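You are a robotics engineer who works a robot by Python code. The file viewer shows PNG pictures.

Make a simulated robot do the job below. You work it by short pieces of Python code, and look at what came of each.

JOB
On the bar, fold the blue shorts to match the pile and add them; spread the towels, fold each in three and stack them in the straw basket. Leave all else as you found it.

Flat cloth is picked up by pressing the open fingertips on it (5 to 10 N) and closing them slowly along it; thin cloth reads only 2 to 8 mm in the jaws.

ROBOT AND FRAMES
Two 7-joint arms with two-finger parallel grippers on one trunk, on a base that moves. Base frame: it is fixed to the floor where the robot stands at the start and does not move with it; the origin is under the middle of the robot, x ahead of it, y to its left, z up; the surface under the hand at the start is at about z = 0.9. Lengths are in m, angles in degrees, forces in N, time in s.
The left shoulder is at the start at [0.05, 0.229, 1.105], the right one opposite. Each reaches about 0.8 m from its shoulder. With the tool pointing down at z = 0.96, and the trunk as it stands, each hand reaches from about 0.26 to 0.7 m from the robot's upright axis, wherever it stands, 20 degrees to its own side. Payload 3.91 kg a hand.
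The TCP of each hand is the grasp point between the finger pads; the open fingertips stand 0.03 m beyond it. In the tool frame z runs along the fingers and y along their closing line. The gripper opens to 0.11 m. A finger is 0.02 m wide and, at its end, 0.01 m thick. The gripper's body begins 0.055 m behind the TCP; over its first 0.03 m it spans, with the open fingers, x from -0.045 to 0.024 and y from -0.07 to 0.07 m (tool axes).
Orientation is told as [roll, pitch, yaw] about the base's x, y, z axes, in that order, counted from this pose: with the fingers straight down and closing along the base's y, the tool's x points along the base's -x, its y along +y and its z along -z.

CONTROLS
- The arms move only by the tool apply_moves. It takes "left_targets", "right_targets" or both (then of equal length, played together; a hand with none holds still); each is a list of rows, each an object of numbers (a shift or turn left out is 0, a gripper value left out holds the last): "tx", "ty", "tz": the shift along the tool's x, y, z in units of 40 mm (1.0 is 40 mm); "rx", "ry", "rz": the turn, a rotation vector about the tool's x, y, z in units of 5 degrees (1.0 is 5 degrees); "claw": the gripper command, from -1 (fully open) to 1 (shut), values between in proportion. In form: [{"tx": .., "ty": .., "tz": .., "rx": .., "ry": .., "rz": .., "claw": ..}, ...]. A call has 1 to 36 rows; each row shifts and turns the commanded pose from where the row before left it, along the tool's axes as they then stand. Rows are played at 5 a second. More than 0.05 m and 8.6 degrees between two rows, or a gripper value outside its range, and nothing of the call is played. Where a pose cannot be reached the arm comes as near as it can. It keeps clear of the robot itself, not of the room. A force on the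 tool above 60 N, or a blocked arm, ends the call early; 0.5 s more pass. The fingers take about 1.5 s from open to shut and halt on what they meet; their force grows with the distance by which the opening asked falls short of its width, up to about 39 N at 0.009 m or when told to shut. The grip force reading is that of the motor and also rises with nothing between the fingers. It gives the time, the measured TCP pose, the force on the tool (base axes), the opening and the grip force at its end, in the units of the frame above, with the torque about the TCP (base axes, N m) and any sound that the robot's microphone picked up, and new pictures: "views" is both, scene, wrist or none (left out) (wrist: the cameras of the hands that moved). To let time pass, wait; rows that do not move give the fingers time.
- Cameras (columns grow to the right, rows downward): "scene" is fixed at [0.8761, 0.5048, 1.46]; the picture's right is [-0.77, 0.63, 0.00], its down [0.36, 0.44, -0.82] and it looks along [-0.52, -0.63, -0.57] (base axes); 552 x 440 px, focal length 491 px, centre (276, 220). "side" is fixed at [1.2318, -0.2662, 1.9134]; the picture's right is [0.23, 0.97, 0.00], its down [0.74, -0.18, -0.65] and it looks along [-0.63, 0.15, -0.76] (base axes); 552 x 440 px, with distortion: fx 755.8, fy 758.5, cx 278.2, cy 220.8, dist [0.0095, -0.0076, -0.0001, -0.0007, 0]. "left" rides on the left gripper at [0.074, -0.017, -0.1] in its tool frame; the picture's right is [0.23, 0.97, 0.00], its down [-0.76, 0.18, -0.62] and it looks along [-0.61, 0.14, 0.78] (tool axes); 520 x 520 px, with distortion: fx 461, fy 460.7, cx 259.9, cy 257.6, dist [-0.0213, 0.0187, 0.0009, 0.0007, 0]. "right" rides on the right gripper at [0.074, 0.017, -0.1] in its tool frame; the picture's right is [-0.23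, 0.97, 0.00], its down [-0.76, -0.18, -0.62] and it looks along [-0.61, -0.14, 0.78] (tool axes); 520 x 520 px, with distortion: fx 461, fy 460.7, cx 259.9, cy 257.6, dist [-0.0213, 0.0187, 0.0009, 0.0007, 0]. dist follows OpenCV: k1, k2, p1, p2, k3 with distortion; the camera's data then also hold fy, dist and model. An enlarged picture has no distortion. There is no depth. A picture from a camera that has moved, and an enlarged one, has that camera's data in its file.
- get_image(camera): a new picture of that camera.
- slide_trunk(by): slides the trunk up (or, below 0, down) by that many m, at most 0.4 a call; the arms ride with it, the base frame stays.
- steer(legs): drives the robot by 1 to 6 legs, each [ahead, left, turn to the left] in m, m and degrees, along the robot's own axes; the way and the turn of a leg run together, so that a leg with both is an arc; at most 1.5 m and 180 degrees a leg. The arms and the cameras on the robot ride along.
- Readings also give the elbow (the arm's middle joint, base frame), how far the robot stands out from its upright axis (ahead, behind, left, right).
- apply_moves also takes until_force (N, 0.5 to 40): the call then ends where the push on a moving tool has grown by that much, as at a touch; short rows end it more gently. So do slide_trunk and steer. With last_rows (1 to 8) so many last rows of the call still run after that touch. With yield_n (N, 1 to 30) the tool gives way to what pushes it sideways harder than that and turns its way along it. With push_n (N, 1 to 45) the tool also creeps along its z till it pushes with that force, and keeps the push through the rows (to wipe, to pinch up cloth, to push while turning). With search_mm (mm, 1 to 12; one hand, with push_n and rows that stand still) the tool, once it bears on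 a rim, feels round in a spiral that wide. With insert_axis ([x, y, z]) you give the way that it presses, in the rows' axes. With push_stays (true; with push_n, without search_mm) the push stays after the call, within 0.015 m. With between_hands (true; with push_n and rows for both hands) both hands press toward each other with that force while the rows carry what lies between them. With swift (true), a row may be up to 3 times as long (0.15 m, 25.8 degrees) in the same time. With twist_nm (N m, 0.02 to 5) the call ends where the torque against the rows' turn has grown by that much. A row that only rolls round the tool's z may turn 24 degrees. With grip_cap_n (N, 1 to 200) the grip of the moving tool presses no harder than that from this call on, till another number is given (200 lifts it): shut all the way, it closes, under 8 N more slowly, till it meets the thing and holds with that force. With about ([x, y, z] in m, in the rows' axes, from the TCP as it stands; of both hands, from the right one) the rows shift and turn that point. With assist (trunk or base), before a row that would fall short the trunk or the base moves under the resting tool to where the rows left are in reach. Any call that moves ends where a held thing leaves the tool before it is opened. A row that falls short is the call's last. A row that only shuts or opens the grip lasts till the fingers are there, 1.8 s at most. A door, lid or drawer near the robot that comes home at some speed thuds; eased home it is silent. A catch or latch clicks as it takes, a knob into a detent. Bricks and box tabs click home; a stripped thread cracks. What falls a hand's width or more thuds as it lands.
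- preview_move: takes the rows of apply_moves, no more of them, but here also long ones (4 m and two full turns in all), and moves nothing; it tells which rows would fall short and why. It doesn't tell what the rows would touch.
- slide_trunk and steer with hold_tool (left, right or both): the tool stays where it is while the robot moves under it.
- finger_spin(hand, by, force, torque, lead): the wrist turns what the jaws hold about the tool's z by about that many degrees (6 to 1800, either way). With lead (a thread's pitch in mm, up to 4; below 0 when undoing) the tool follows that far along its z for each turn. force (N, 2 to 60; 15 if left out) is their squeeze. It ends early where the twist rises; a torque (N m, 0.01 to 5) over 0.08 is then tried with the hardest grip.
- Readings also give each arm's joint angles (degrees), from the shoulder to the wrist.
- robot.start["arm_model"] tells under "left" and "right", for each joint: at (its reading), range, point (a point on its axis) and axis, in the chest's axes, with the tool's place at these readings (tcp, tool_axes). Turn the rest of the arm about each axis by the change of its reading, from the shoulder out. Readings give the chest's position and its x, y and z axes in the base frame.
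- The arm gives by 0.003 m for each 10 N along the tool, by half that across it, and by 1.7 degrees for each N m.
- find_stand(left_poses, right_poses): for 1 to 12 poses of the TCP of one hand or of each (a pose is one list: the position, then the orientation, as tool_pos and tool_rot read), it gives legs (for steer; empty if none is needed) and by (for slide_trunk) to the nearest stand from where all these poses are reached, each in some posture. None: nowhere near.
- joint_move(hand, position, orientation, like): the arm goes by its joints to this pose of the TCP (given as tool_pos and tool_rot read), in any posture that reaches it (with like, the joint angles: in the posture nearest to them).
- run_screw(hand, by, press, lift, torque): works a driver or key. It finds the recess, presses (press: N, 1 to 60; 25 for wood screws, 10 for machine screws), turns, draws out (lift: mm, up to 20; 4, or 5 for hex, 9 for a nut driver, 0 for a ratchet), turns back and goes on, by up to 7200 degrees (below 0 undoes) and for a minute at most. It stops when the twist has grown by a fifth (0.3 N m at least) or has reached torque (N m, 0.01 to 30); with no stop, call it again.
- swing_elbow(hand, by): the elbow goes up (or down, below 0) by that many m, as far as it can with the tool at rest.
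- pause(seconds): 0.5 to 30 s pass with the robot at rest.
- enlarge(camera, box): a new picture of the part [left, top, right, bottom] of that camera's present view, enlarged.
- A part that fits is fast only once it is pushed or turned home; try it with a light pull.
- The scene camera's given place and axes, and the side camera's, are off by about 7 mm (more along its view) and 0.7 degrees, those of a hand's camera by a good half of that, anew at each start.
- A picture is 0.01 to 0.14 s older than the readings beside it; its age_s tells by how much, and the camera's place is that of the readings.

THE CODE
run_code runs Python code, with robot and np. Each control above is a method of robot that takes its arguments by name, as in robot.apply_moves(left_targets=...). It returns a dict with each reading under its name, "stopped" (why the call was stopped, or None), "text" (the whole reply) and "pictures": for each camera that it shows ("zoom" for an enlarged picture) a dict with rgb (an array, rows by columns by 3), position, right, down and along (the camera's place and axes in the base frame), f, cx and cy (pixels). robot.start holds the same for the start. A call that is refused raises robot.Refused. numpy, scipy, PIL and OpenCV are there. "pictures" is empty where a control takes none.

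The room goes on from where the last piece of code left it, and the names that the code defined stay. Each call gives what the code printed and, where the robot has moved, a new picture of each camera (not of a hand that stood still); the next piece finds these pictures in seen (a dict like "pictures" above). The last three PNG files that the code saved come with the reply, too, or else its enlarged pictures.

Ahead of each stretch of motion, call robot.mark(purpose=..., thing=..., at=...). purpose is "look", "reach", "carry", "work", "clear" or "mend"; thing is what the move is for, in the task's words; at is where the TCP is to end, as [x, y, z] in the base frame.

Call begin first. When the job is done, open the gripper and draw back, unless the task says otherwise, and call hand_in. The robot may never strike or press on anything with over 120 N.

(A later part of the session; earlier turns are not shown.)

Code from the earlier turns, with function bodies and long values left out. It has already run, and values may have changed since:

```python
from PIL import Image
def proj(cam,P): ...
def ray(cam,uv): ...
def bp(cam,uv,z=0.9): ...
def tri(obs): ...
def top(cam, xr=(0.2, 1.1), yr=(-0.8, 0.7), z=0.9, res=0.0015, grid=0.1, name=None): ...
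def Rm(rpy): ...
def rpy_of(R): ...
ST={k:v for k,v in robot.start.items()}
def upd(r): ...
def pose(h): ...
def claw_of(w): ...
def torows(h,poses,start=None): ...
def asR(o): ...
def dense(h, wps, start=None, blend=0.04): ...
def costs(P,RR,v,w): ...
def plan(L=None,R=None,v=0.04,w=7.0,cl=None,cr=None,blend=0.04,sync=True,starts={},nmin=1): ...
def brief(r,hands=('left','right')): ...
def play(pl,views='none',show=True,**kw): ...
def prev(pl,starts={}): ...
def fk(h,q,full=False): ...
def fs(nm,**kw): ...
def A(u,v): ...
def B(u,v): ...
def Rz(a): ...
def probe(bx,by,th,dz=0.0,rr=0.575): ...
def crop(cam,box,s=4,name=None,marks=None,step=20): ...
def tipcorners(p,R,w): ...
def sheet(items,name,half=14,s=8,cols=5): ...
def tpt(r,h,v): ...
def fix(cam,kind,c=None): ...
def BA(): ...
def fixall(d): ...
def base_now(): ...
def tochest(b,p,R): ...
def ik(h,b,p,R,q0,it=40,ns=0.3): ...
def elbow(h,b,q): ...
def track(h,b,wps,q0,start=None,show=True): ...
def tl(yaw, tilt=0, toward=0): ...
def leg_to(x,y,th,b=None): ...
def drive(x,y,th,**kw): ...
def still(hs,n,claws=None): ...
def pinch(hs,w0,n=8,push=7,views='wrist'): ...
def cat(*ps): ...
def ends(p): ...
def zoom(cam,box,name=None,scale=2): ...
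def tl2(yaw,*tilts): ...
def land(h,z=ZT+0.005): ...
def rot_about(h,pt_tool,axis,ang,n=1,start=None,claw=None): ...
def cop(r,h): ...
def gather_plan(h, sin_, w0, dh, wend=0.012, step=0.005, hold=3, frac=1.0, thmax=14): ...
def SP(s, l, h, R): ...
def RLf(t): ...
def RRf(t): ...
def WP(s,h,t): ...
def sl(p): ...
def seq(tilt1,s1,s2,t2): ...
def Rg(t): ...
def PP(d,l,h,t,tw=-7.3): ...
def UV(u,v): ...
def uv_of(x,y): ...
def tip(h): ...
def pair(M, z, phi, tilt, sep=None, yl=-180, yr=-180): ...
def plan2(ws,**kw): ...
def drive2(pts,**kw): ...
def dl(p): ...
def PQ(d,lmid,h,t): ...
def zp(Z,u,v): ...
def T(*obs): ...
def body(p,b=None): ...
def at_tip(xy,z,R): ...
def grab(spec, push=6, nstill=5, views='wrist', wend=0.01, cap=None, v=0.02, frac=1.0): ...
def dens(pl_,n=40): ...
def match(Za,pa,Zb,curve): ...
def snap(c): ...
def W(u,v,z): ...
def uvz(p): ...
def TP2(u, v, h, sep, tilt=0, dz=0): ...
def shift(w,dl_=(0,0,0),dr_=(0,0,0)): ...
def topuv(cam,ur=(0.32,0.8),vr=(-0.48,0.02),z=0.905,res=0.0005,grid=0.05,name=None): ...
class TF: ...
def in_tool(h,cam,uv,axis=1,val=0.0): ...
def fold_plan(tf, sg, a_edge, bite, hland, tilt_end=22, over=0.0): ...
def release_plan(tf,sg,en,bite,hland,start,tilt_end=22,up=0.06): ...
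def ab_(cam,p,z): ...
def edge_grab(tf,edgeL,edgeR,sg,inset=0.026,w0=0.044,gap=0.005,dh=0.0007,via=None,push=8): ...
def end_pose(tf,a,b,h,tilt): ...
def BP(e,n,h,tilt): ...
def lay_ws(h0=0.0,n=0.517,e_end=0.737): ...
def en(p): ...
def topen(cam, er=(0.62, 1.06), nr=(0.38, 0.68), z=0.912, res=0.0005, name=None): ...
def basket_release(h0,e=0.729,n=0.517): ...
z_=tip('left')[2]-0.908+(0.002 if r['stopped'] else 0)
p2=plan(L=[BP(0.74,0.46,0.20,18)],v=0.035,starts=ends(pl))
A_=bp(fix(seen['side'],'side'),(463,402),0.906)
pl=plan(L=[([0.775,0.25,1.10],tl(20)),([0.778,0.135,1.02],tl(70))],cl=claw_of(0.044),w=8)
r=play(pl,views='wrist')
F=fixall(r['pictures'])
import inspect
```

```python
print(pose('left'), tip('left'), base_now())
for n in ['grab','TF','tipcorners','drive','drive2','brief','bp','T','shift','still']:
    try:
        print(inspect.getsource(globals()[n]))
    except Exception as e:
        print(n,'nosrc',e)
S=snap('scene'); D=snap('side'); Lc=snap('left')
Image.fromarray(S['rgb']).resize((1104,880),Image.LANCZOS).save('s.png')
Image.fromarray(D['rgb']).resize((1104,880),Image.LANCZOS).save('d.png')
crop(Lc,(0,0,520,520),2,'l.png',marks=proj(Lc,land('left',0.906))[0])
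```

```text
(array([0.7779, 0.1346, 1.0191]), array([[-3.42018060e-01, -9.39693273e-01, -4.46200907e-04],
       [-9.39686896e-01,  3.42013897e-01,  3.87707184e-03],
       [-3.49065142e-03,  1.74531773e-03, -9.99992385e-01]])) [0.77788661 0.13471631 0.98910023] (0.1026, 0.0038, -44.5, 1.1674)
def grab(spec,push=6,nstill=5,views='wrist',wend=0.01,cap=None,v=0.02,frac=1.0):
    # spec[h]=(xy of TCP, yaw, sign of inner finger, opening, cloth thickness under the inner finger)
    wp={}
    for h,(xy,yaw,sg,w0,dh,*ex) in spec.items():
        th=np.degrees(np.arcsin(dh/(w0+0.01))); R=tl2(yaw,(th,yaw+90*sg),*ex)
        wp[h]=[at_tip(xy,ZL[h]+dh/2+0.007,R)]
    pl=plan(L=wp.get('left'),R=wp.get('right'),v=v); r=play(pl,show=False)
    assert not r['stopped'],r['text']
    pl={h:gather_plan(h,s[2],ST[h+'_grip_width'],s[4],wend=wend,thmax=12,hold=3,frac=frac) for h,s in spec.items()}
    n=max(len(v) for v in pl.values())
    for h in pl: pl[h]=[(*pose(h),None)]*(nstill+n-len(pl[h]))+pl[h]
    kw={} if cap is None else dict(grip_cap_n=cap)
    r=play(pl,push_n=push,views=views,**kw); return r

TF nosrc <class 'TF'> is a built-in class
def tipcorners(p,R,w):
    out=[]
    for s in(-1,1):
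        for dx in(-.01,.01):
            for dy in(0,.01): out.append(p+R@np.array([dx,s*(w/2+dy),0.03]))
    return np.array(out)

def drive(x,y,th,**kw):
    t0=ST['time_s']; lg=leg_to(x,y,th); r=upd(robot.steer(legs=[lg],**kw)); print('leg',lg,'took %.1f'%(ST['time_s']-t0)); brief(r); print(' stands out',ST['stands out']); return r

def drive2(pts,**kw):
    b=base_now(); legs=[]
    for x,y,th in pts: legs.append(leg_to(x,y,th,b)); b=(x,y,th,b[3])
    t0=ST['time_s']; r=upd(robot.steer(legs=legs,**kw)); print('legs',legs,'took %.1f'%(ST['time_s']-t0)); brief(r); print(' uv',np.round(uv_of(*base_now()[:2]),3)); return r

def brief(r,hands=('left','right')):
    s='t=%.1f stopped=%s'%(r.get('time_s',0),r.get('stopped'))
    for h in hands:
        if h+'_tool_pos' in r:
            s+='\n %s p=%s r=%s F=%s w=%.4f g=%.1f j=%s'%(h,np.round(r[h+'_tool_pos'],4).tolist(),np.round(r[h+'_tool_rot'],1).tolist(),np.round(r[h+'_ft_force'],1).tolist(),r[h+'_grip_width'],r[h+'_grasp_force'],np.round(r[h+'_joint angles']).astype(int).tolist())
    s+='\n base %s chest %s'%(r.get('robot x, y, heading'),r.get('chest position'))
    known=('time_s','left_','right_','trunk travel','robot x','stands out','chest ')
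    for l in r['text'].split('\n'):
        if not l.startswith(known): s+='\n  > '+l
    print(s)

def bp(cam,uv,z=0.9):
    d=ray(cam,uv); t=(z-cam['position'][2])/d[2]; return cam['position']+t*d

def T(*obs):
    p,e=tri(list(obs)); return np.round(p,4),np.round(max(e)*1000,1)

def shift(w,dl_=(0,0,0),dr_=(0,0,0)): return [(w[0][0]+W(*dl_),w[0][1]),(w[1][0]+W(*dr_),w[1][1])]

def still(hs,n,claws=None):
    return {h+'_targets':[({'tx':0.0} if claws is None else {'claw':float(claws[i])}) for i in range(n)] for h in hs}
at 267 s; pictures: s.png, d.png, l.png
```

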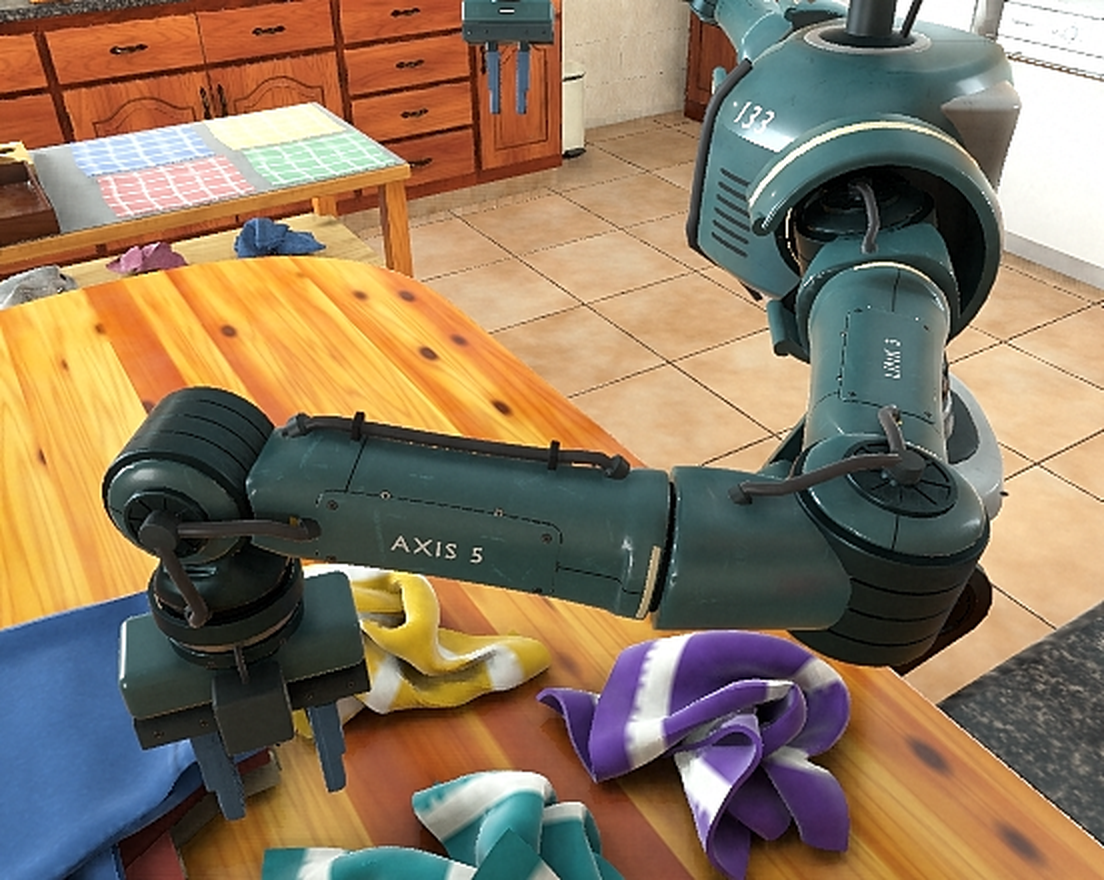

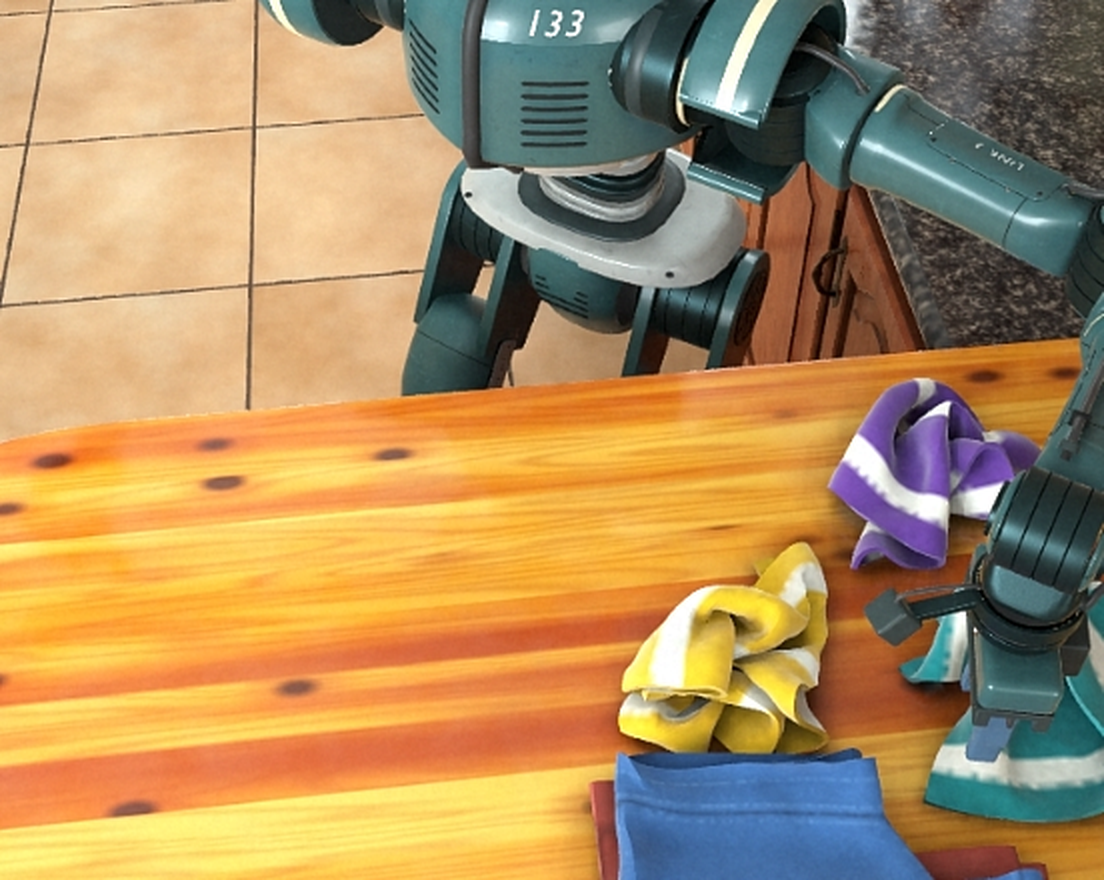

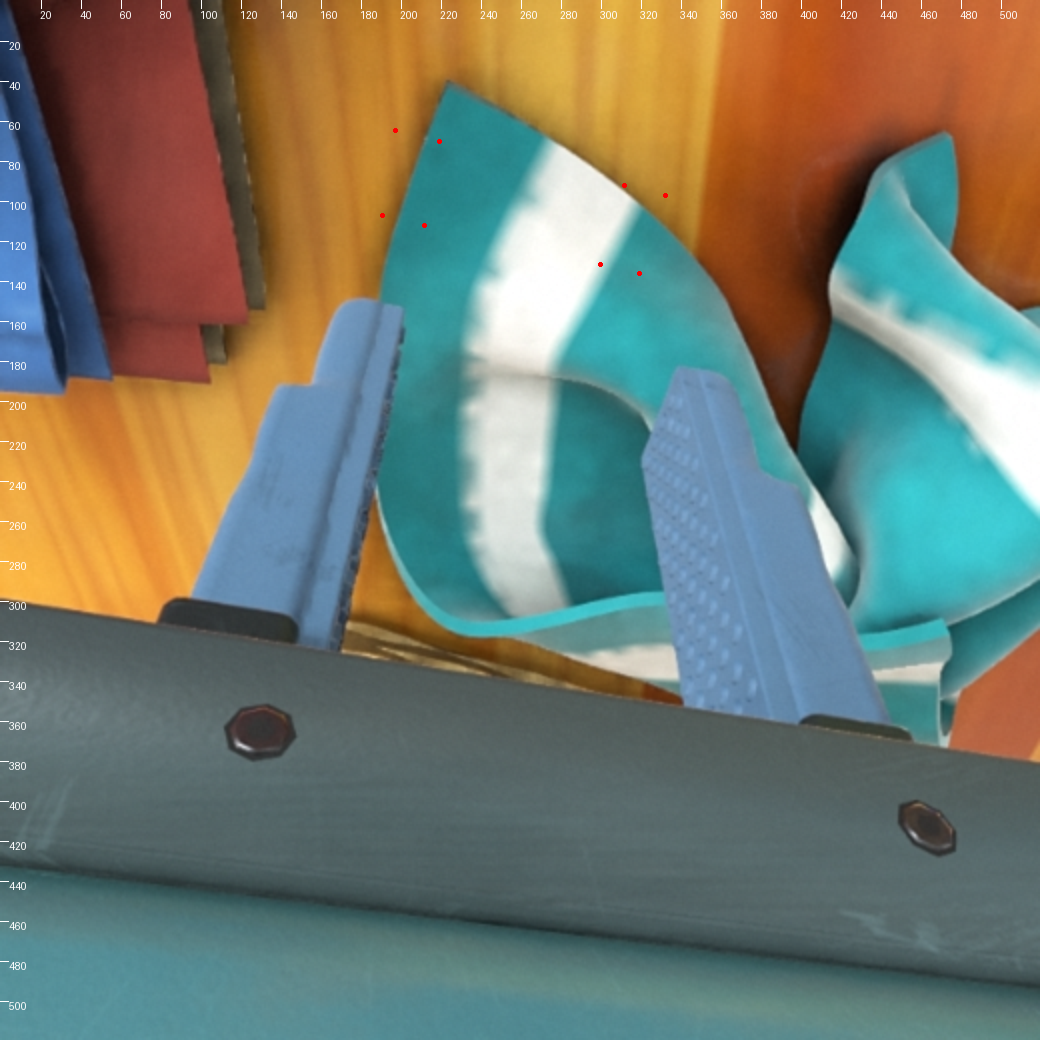

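```python
pts={k:bp(Lc,v,0.907) for k,v in dict(A=(223,41),h0=(211,72),h1=(198,110),h2=(190,150),s1=(275,70),s2=(320,103),s3=(362,150)).items()}
for k,v in pts.items(): print(k,np.round(v,4))
A=pts['A']; dh_=pts['h1']-A; dh_/=np.linalg.norm(dh_); yaw=np.degrees(np.arctan2(dh_[1],dh_[0])); print(yaw)
din=Rz(90)@dh_
c=A+dh_*0.028+din*(0.022-0.005); print(c)
R=tl2(yaw); p,_=at_tip(c,0.906,R)
tc=tipcorners(p,R,0.044)
crop(Lc,(130,0,420,290),3,'l.png',marks=proj(Lc,tc)[0])
r=robot.preview_move(left_targets=torows('left',plan(L=[at_tip(c,0.905,R)],v=0.02)['left'])); print(r['text'])
```

```text
A [0.7911 0.1056 0.907 ]
h0 [0.7987 0.1179 0.907 ]
h1 [0.808  0.1345 0.907 ]
h2 [0.8161 0.1542 0.907 ]
s1 [0.77   0.1205 0.907 ]
s2 [0.7504 0.138  0.907 ]
s3 [0.7304 0.1645 0.907 ]
59.641849507535234
[0.79062613 0.13838215 0.907     ]
every row is in reach
at 267 s; pictures: scene, side, l.png
```

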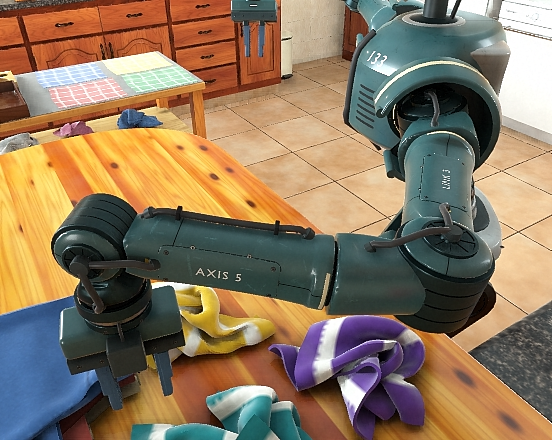

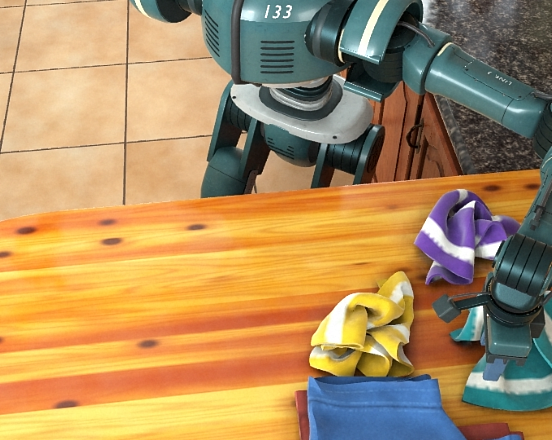

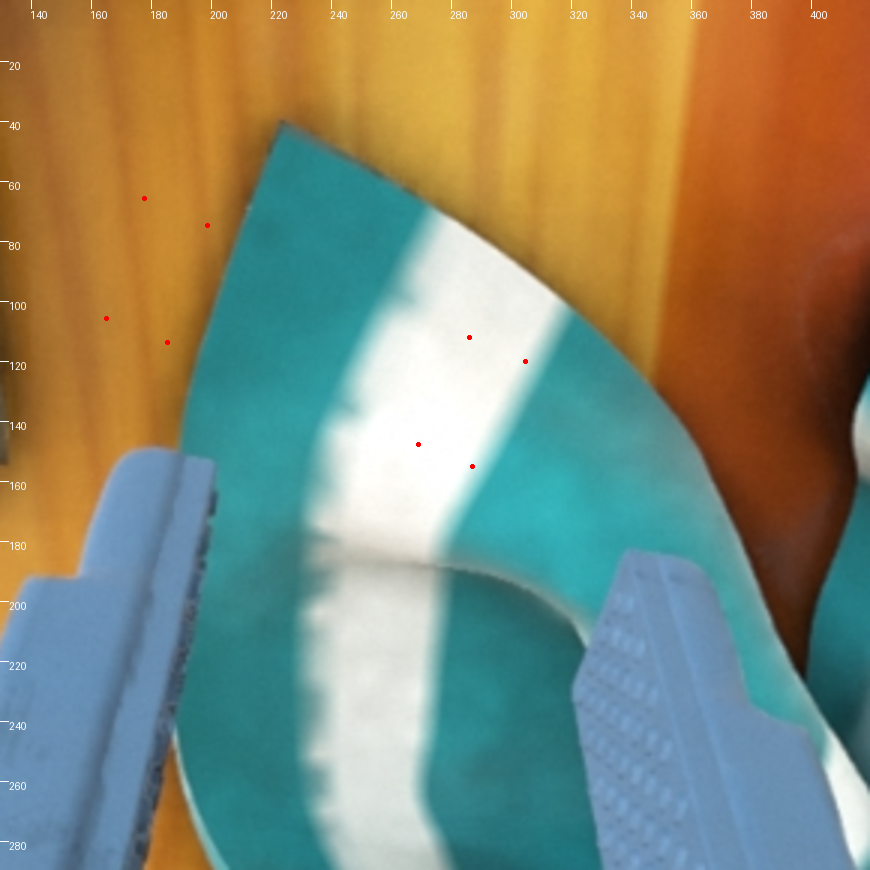

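```python
robot.mark(purpose='reach',thing='teal towel',at=[float(c[0]),float(c[1]),0.935])
r=grab({'left':(c[:2],61,1,0.044,0.0007)},push=8,wend=0.009,cap=20)
```

```text
Traceback (most recent call last):
  File "code101", line 3, in <module>
    r=grab({'left':(c[:2],61,1,0.044,0.0007)},push=8,wend=0.009,cap=20)
  File "code66", line 11, in grab
    assert not r['stopped'],r['text']
           ^^^^^^^^^^^^^^^^
AssertionError: time_s: 269.4
left_tool_pos: [0.7911, 0.1384, 0.9604]
left_tool_rot: [-2.0, 0.8, 61.0]
left_ft_force: [-2.7, 0.4, 4.4]
left_moment: [-0.07, -0.07, 0.01]
left_grip_width: 0.0435
left_grasp_force: 0.1
left_joint angles: [67.9, 84.6, -68.8, 81.2, 88.5, -86.8, 101.5]
left_elbow: [0.5461, 0.324, 1.1561]
right_tool_pos: [0.1156, -0.532, 1.1191]
right_tool_rot: [0.3, 19.9, -133.2]
right_ft_force: [0.1, -0.1, -0.2]
right_moment: [0.01, 0.0, 0.0]
right_grip_width: 0.0218
right_grasp_force: 0.0
right_joint angles: [129.9, 79.2, -111.4, 101.0, -60.8, 98.2, -65.2]
right_elbow: [-0.1859, -0.4509, 1.211]
left joints allow a turn about the tool's z of: [270.0, -70.0]
trunk travel left (down, up): [-0.388, 0.115]
robot x, y, heading: [0.1026, 0.0038, -44.5]
stands out: [0.46, 0.3, 0.62, 0.59]
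chest position: [0.102, 0.0077, 1.1674]
chest axes: [[0.7157, -0.6984, 0.0007], [0.6984, 0.7158, 0.0007], [-0.001, 0.0, 1.0]]
stops so far: 2, the hardest at 105 N
stopped in row 5 (left hand): the force on the tool passed its limit at 105 N (the readings are from after the stop); the commanded pose is now the measured one
at 269 s; hardest force stop 105 N; pictures: scene, left, side
```

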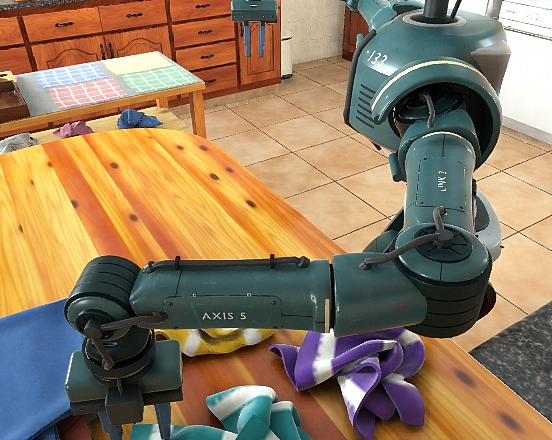

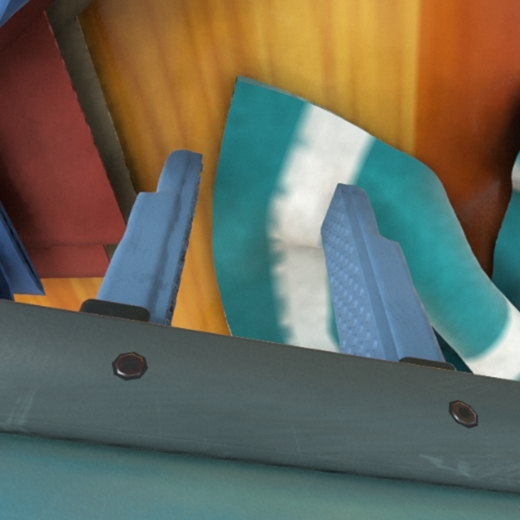

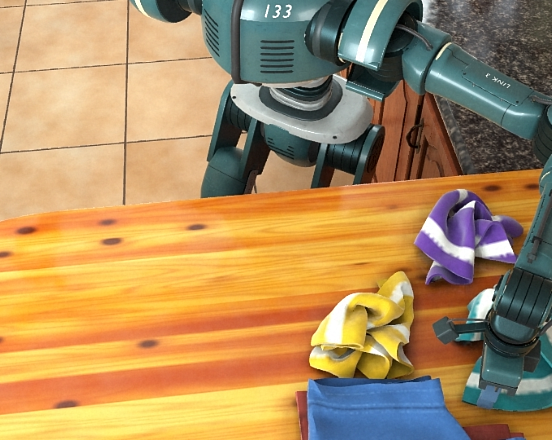

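```python
L2=snap('left'); S2=snap('scene'); D2=snap('side')
print(pose('left')[0], tip('left'))
print('corner',T((Lc,(223,41)),(L2,(237,76))))
print('stripe a',T((Lc,(274,68)),(L2,(308,102))))
print('stripe b',T((Lc,(320,102)),(L2,(373,138))))
zoom('side',(420,280,552,440),'d.png',2)
zoom('scene',(40,300,240,440),'s.png',2)
crop(L2,(0,0,520,520),2,'l.png',marks=proj(L2,land('left',0.906))[0])
print(robot.start['arm_model']['left'])
```

```text
[0.7911 0.1384 0.9604] [0.79181277 0.13752629 0.9304212 ]
corner (array([0.7896, 0.1016, 0.9236]), np.float64(0.2))
stripe a (array([0.7707, 0.1145, 0.924 ]), np.float64(0.4))
stripe b (array([0.7523, 0.1333, 0.9187]), np.float64(0.8))
{'at': [128.8, 38.55, -91.46, 113.63, 126.88, -97.89, 77.46], 'range': [[-66.0, 170.0], [-23.0, 147.0], [-147.0, 147.0], [2.0, 144.0], [-164.0, 164.0], [-115.0, 115.0], [-172.0, 172.0]], 'point': [[0.05, 0.1646, 0.0], [0.05, 0.229, 0.0], [0.1067, 0.287, 0.0456], [0.249, 0.4066, 0.1593], [0.2848, 0.319, 0.185], [0.3287, 0.1219, 0.2142], [0.329, 0.1216, 0.1592]], 'axis': [[0.0, -1.0, 0.0], [-0.6266, 0.0, 0.7793], [-0.6094, -0.6232, -0.4901], [0.6141, 0.0199, -0.789], [-0.2151, 0.9661, -0.143], [-0.9759, -0.218, -0.0043], [-0.0055, 0.0047, 1.0]], 'slides': [False, False, False, False, False, False, False], 'tcp': [0.3297, 0.121, 0.0242], 'tool_axes': [[-1.0, -0.0008, -0.0055], [-0.0008, 1.0, -0.0047], [0.0055, -0.0047, -1.0]]}
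at 269 s; pictures: d.png, s.png, l.png
```

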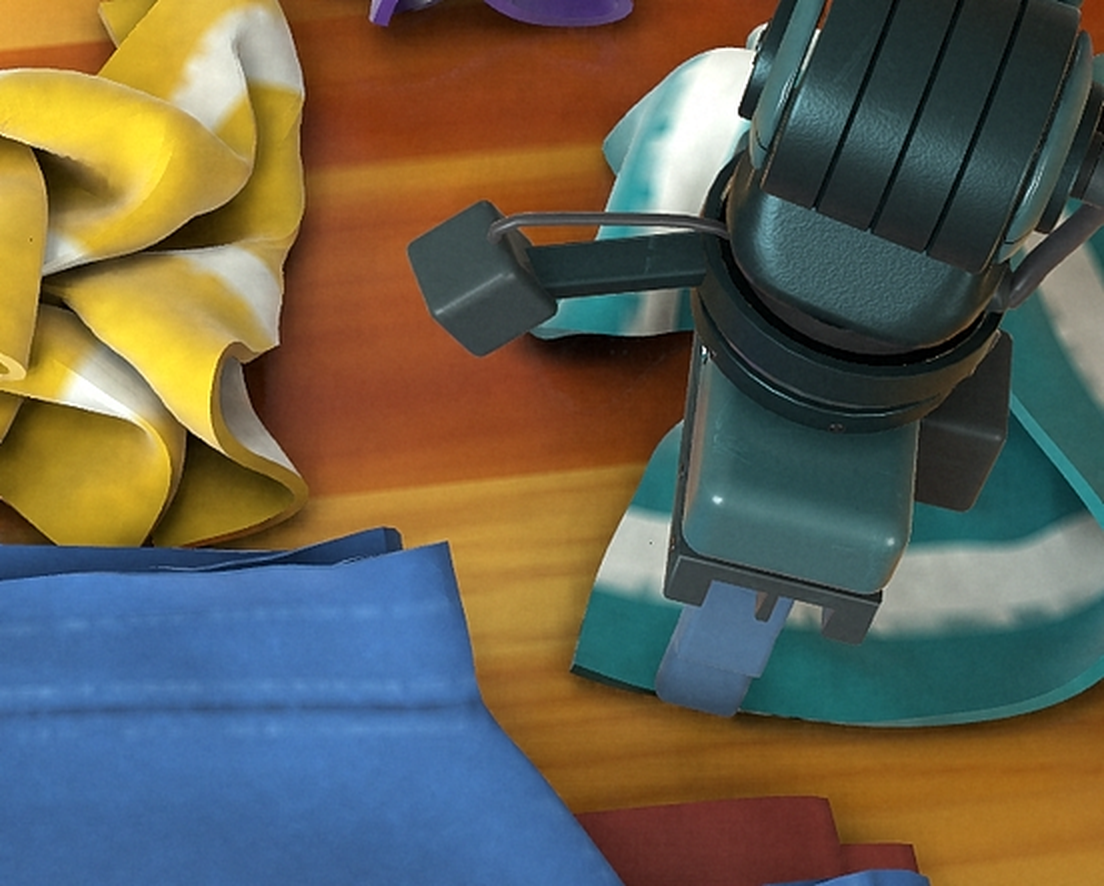

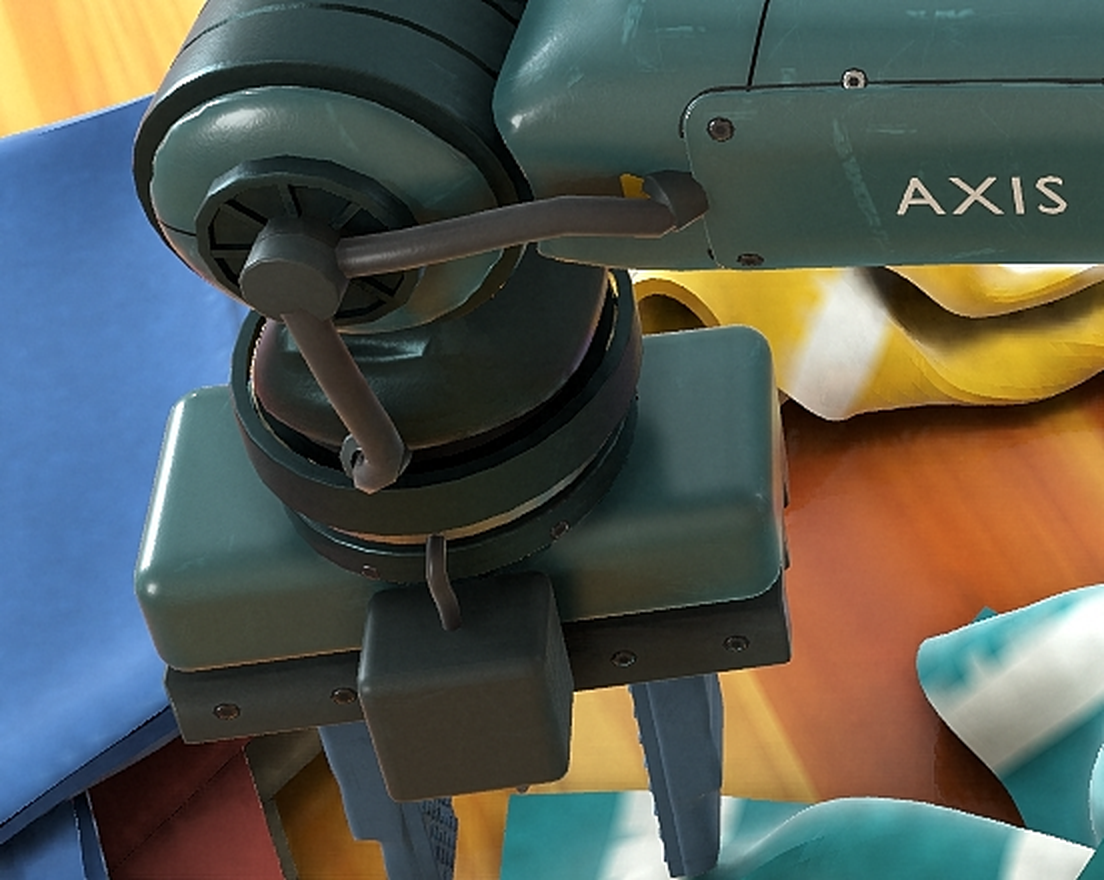

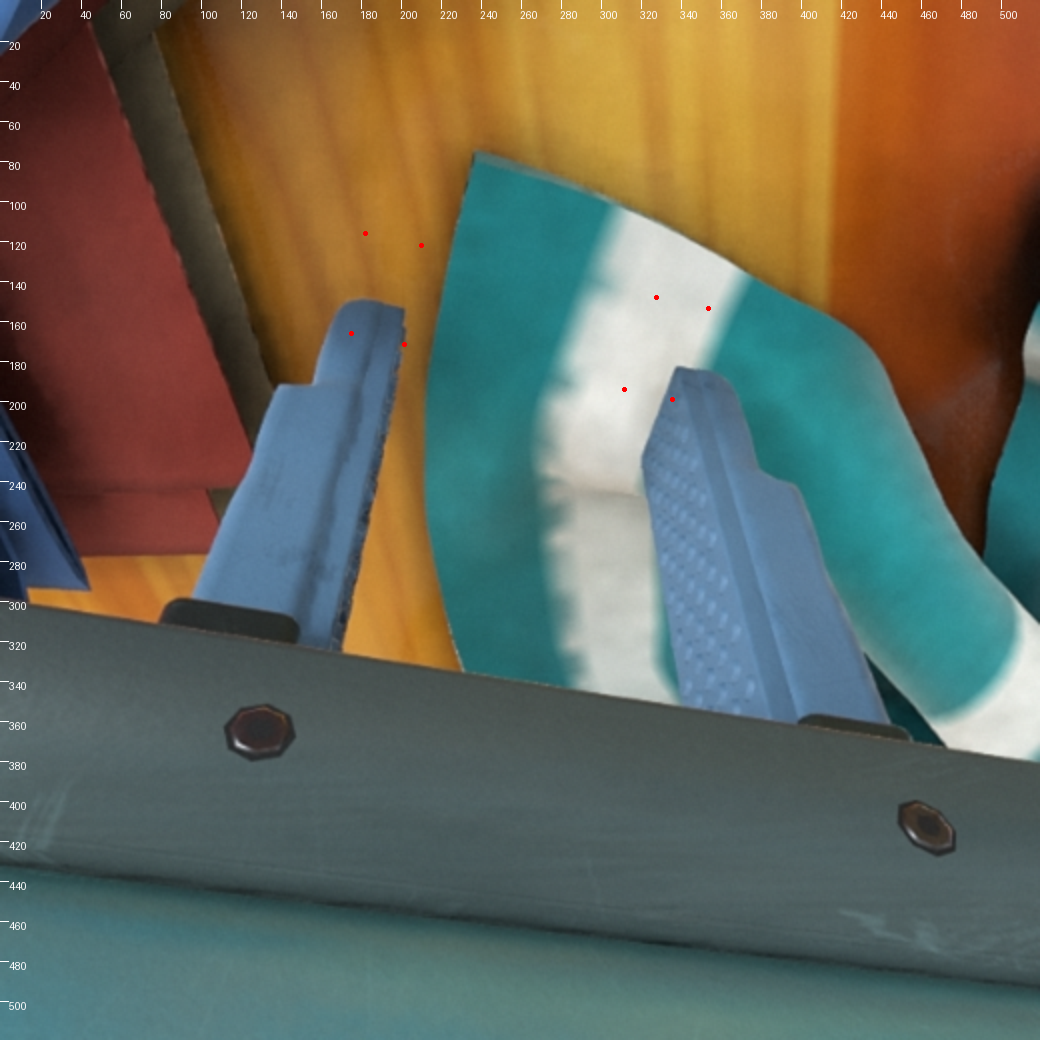

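```python
Zd=zoom('side',(420,280,552,440)); Zs=zoom('scene',(40,300,240,440))
print(Zd['rgb'].shape,Zs['rgb'].shape)
for nm,d_,s_,l_ in [('corner',(573,668),(510,795),(237,76)),('st_a',(594,582),(612,793),(308,102)),('st_b',(632,508),None,(373,138))]:
    o=[zp(Zd,*d_),(L2,l_)]
    print(nm,'side+left',T(*o))
    if s_: print('   scene+side',T(zp(Zd,*d_),zp(Zs,*s_)),'scene+left',T((L2,l_),zp(Zs,*s_)))
r=upd(robot.pause(seconds=0.5)); brief(r,('left',)); print(r['left_moment'])
zoom('left',(230,100,520,390),'l.png',2)
zoom('scene',(120,390,280,440),'s.png',2)
```

```text
(443, 552, 3) (440, 552, 3)
corner side+left (array([0.7923, 0.1065, 0.9077]), np.float64(1.1))
   scene+side (array([0.7922, 0.1074, 0.9082]), np.float64(0.4)) scene+left (array([0.7919, 0.1058, 0.9064]), np.float64(0.3))
st_a side+left (array([0.7714, 0.1205, 0.9098]), np.float64(1.2))
   scene+side (array([0.7728, 0.1219, 0.9099]), np.float64(1.4)) scene+left (array([0.7724, 0.1203, 0.9063]), np.float64(1.1))
st_b side+left (array([0.7514, 0.1408, 0.9053]), np.float64(1.1))
t=270.0 stopped=None
 left p=[0.7906, 0.1387, 0.9608] r=[-1.7, 0.6, 61.1] F=[-2.2, 0.5, 1.3] w=0.0435 g=0.1 j=[68, 85, -69, 81, 88, -87, 102]
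 base [0.1026, 0.0038, -44.5] chest [0.1026, 0.0077, 1.1673]
  > stops so far: 2, the hardest at 105 N
[0.02, -0.04, 0.0]
at 270 s; pictures: scene, side, l.png, s.png
```

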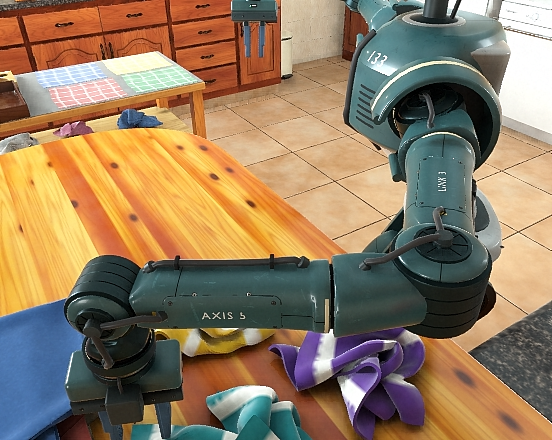

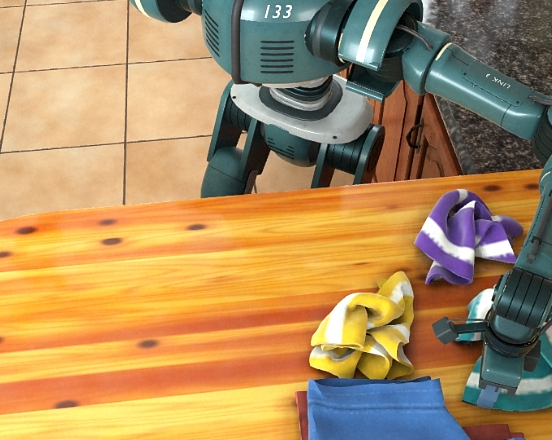

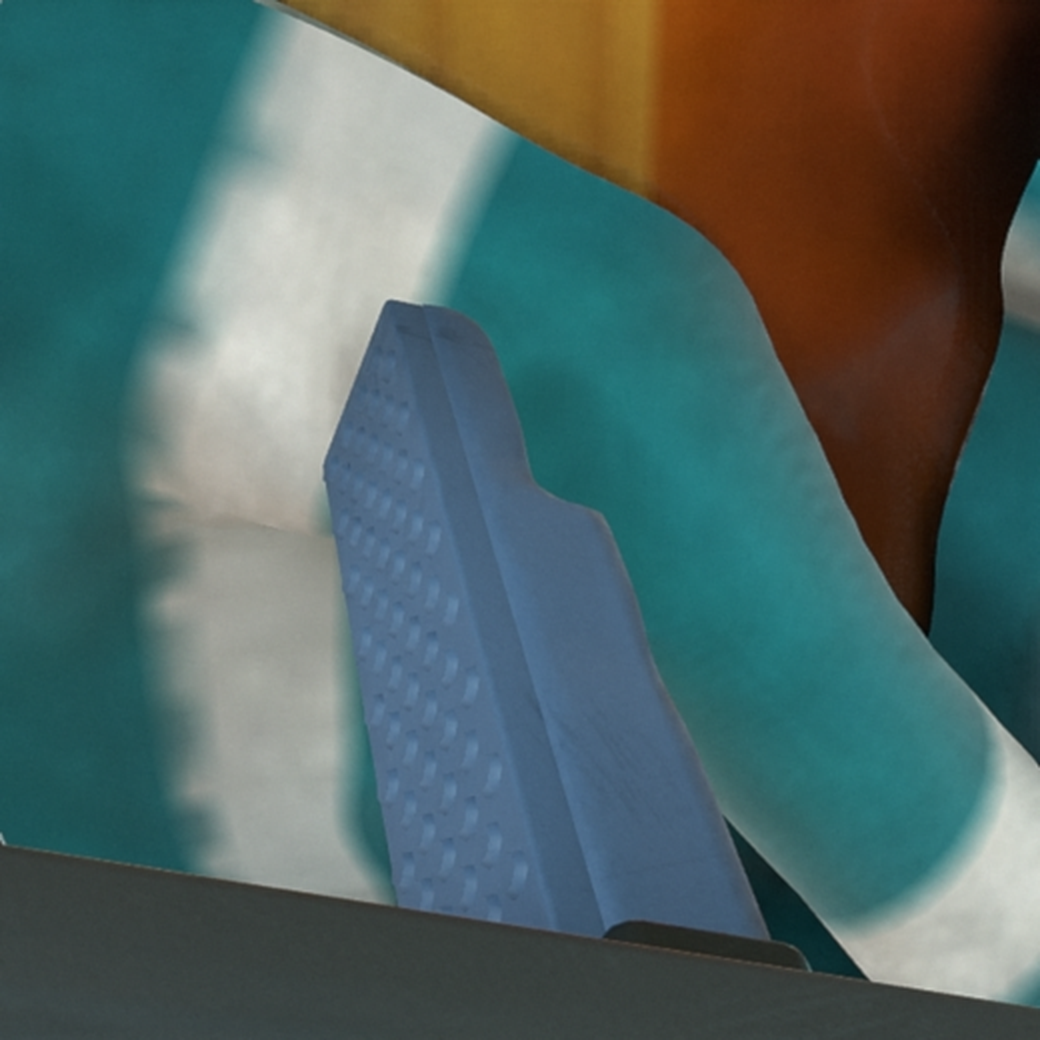

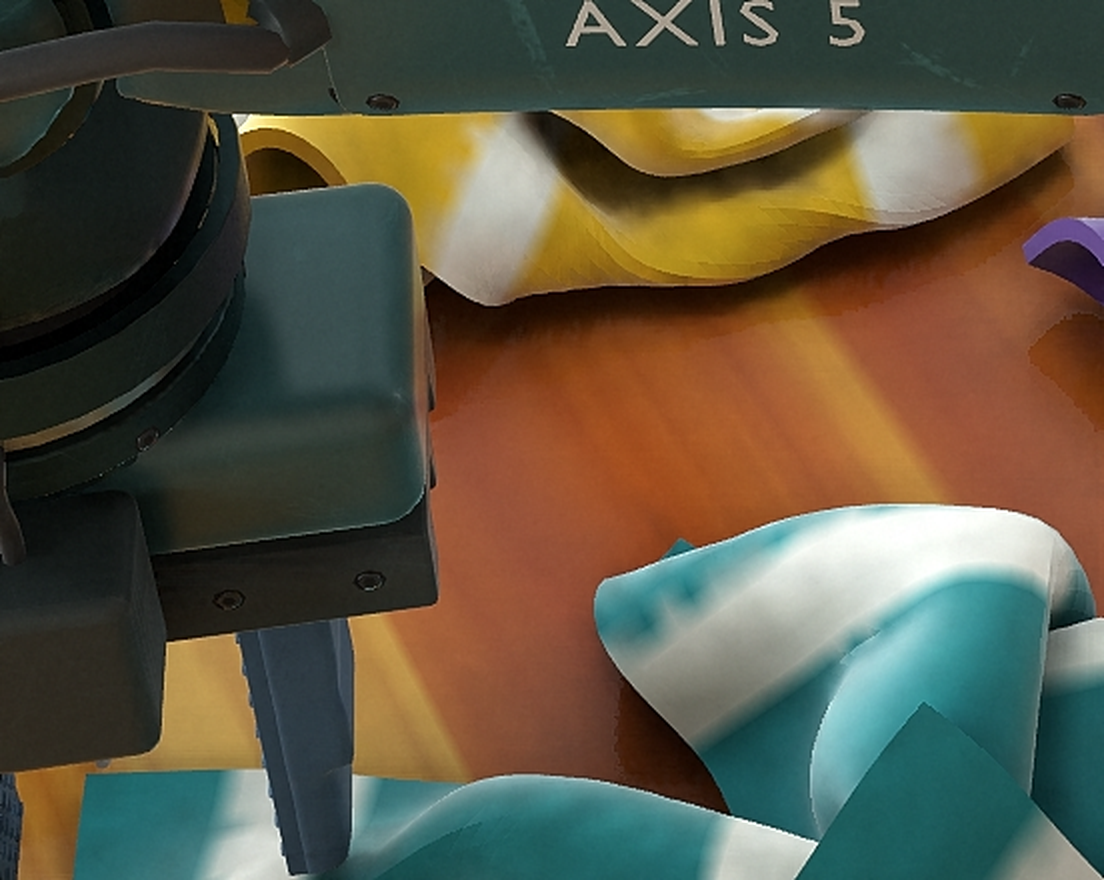

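```python
D0=fix(robot.start['pictures']['side'],'side'); S0=fix(robot.start['pictures']['scene'],'scene')
ims=[top(cm,xr=(0.68,0.86),yr=(0.08,0.28),z=0.907,res=0.0004,grid=0.02) for cm in (Lc,D0,L2,S0)]
w_,h_=ims[0].size; M=Image.new('RGB',(2*w_,2*h_))
for i,im in enumerate(ims): M.paste(im,((i%2)*w_,(i//2)*h_))
M.save('m.png')
print(Lc['position'],L2['position'],D0['position'])
```

```text
[0.76963909 0.05685327 1.12105061] [0.76865165 0.06600851 1.06404286] [ 1.2308167  -0.26554864  1.91380313]
at 270 s; pictures: m.png
```

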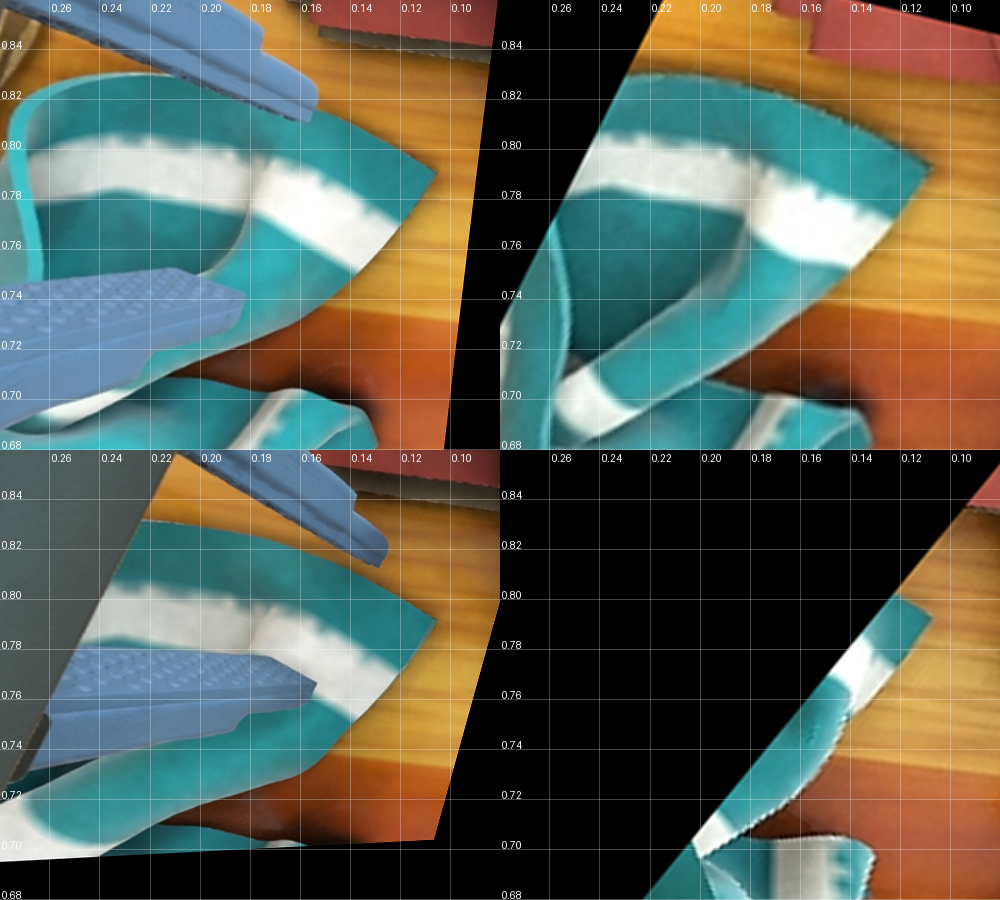

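```python
c2=A+dh_*0.020+din*0.017
robot.mark(purpose='mend',thing='teal towel',at=[float(c2[0]),float(c2[1]),0.94])
Rg=tl2(61,(0.75,151))
pl=plan(L=[at_tip(c2,0.926,Rg),at_tip(c2,0.911,Rg)],v=0.005,w=1.5,blend=0.004)
print(len(pl['left']))
r=play(pl,views='wrist',until_force=6)
print(r['left_moment'])
```

```text
6
t=271.0 stopped=stopped in row 3 (left hand): the force on the tool changed by as much as was asked; the commanded pose now lies on the row's line, as far along as the tool got
 left p=[0.7908, 0.138, 0.9616] r=[-0.9, 0.3, 61.2] F=[-0.6, 0.9, 2.6] w=0.0438 g=0.1 j=[68, 84, -68, 81, 88, -88, 102]
 base [0.1026, 0.0037, -44.5] chest [0.1026, 0.0076, 1.1673]
  > left joints allow a turn about the tool's z of: [270.0, -70.0]
  > stops so far: 2, the hardest at 105 N
  > stopped in row 3 (left hand): the force on the tool changed by as much as was asked; the commanded pose now lies on the row's line, as far along as the tool got
[0.02, -0.11, 0.04]
at 271 s; pictures: scene, side
```

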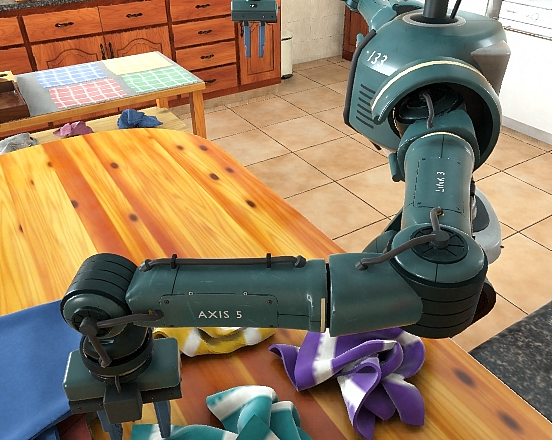

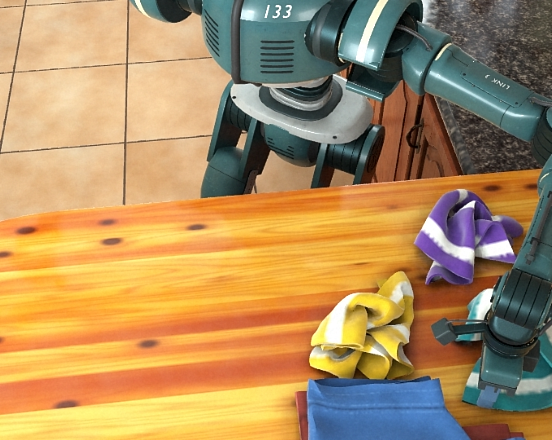

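```python
D3=snap('side'); L3=snap('left')
ims=[top(cm,xr=(0.68,0.92),yr=(-0.02,0.22),z=zz,res=0.0005,grid=0.02) for cm,zz in ((D0,0.925),(D3,0.925),(Lc,0.925),(L3,0.925))]
w_,h_=ims[0].size; M=Image.new('RGB',(2*w_,2*h_))
for i,im in enumerate(ims): M.paste(im,((i%2)*w_,(i//2)*h_))
M.save('m.png')
print(np.round(tipcorners(*pose('left'),ST['left_grip_width']),4))
Image.fromarray(np.hstack([D['rgb'][330:440,280:552],D3['rgb'][330:440,280:552]])).resize((1088,220),Image.LANCZOS).save('d.png')
```

```text
[[0.8151 0.1359 0.9319]
 [0.8239 0.131  0.9321]
 [0.8055 0.1183 0.932 ]
 [0.8143 0.1135 0.9322]
 [0.7768 0.1569 0.9312]
 [0.768  0.1618 0.9311]
 [0.7671 0.1394 0.9313]
 [0.7584 0.1442 0.9312]]
at 271 s; pictures: m.png, d.png
```

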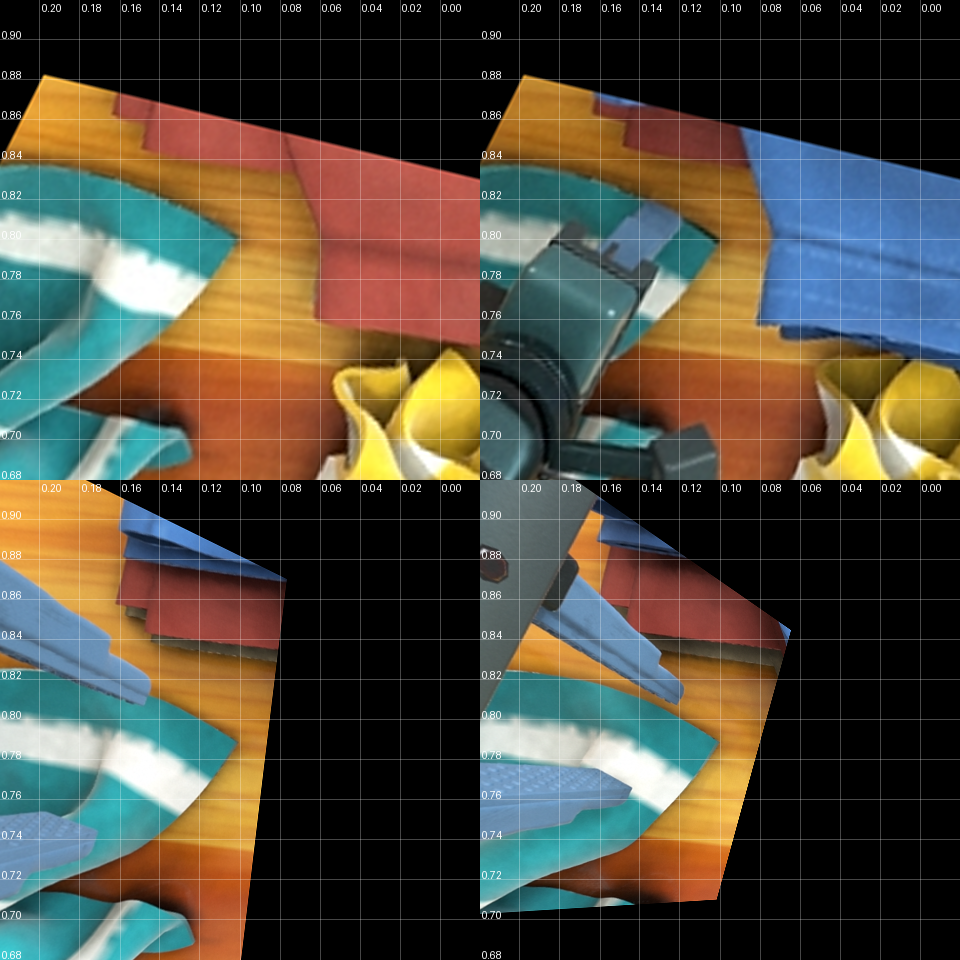

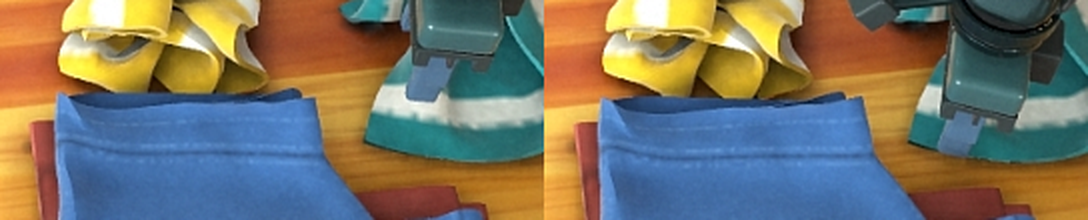

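```python
A=np.array([0.7916,0.1058,0.907]); de=Rz(143)@np.array([1,0,0.])
def hull_d(P): 
    a=np.array([0.76,0.062]); b=np.array([0.845,0.149]); n=np.array([-(b-a)[1],(b-a)[0]]); n/=np.linalg.norm(n); return (P[...,:2]-a)@n
for yaw in (128,133,138,143):
    c=A+de*0.029+Rz(yaw-90)@np.array([0.017,0,0])
    Rg=tl2(yaw,(0.75,yaw-90))
    pl=plan(L=[at_tip((0.783,0.143),0.957,tl2(75)),at_tip((c[0]-0.003,c[1]+0.003),0.957,tl2(yaw-8)),at_tip(c,0.940,Rg)],v=0.02,w=8,blend=0.01)
    r=robot.preview_move(left_targets=torows('left',pl['left'])); print(yaw,len(pl['left']),r['text'][:300])
    tc=tipcorners(*at_tip(c,0.906,Rg),0.044); print(np.round(hull_d(tc),3))
yaw=133; c=A+de*0.029+Rz(yaw-90)@np.array([0.017,0,0]); tc=tipcorners(*at_tip(c,0.906,tl2(yaw)),0.044)
crop(Lc,(130,0,420,290),3,'l.png',marks=proj(Lc,tc)[0])
```

```text
128 10 every row is in reach
[0.041 0.04  0.022 0.02  0.047 0.049 0.028 0.029]
133 10 every row is in reach
[0.045 0.044 0.025 0.025 0.047 0.047 0.027 0.027]
138 11 every row is in reach
[0.048 0.049 0.028 0.029 0.047 0.046 0.027 0.026]
143 12 left hand would fall short: row 11, 12 (row 11: joint 6, 7 at its end (1 is at the shoulder); short by 0.003 m and 3.0 degrees; another posture of the arm reaches the last pose; with assist the robot looks for a place from which the rows are in reach)
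[0.052 0.053 0.032 0.033 0.046 0.045 0.026 0.025]
at 271 s; pictures: scene, side, l.png
```

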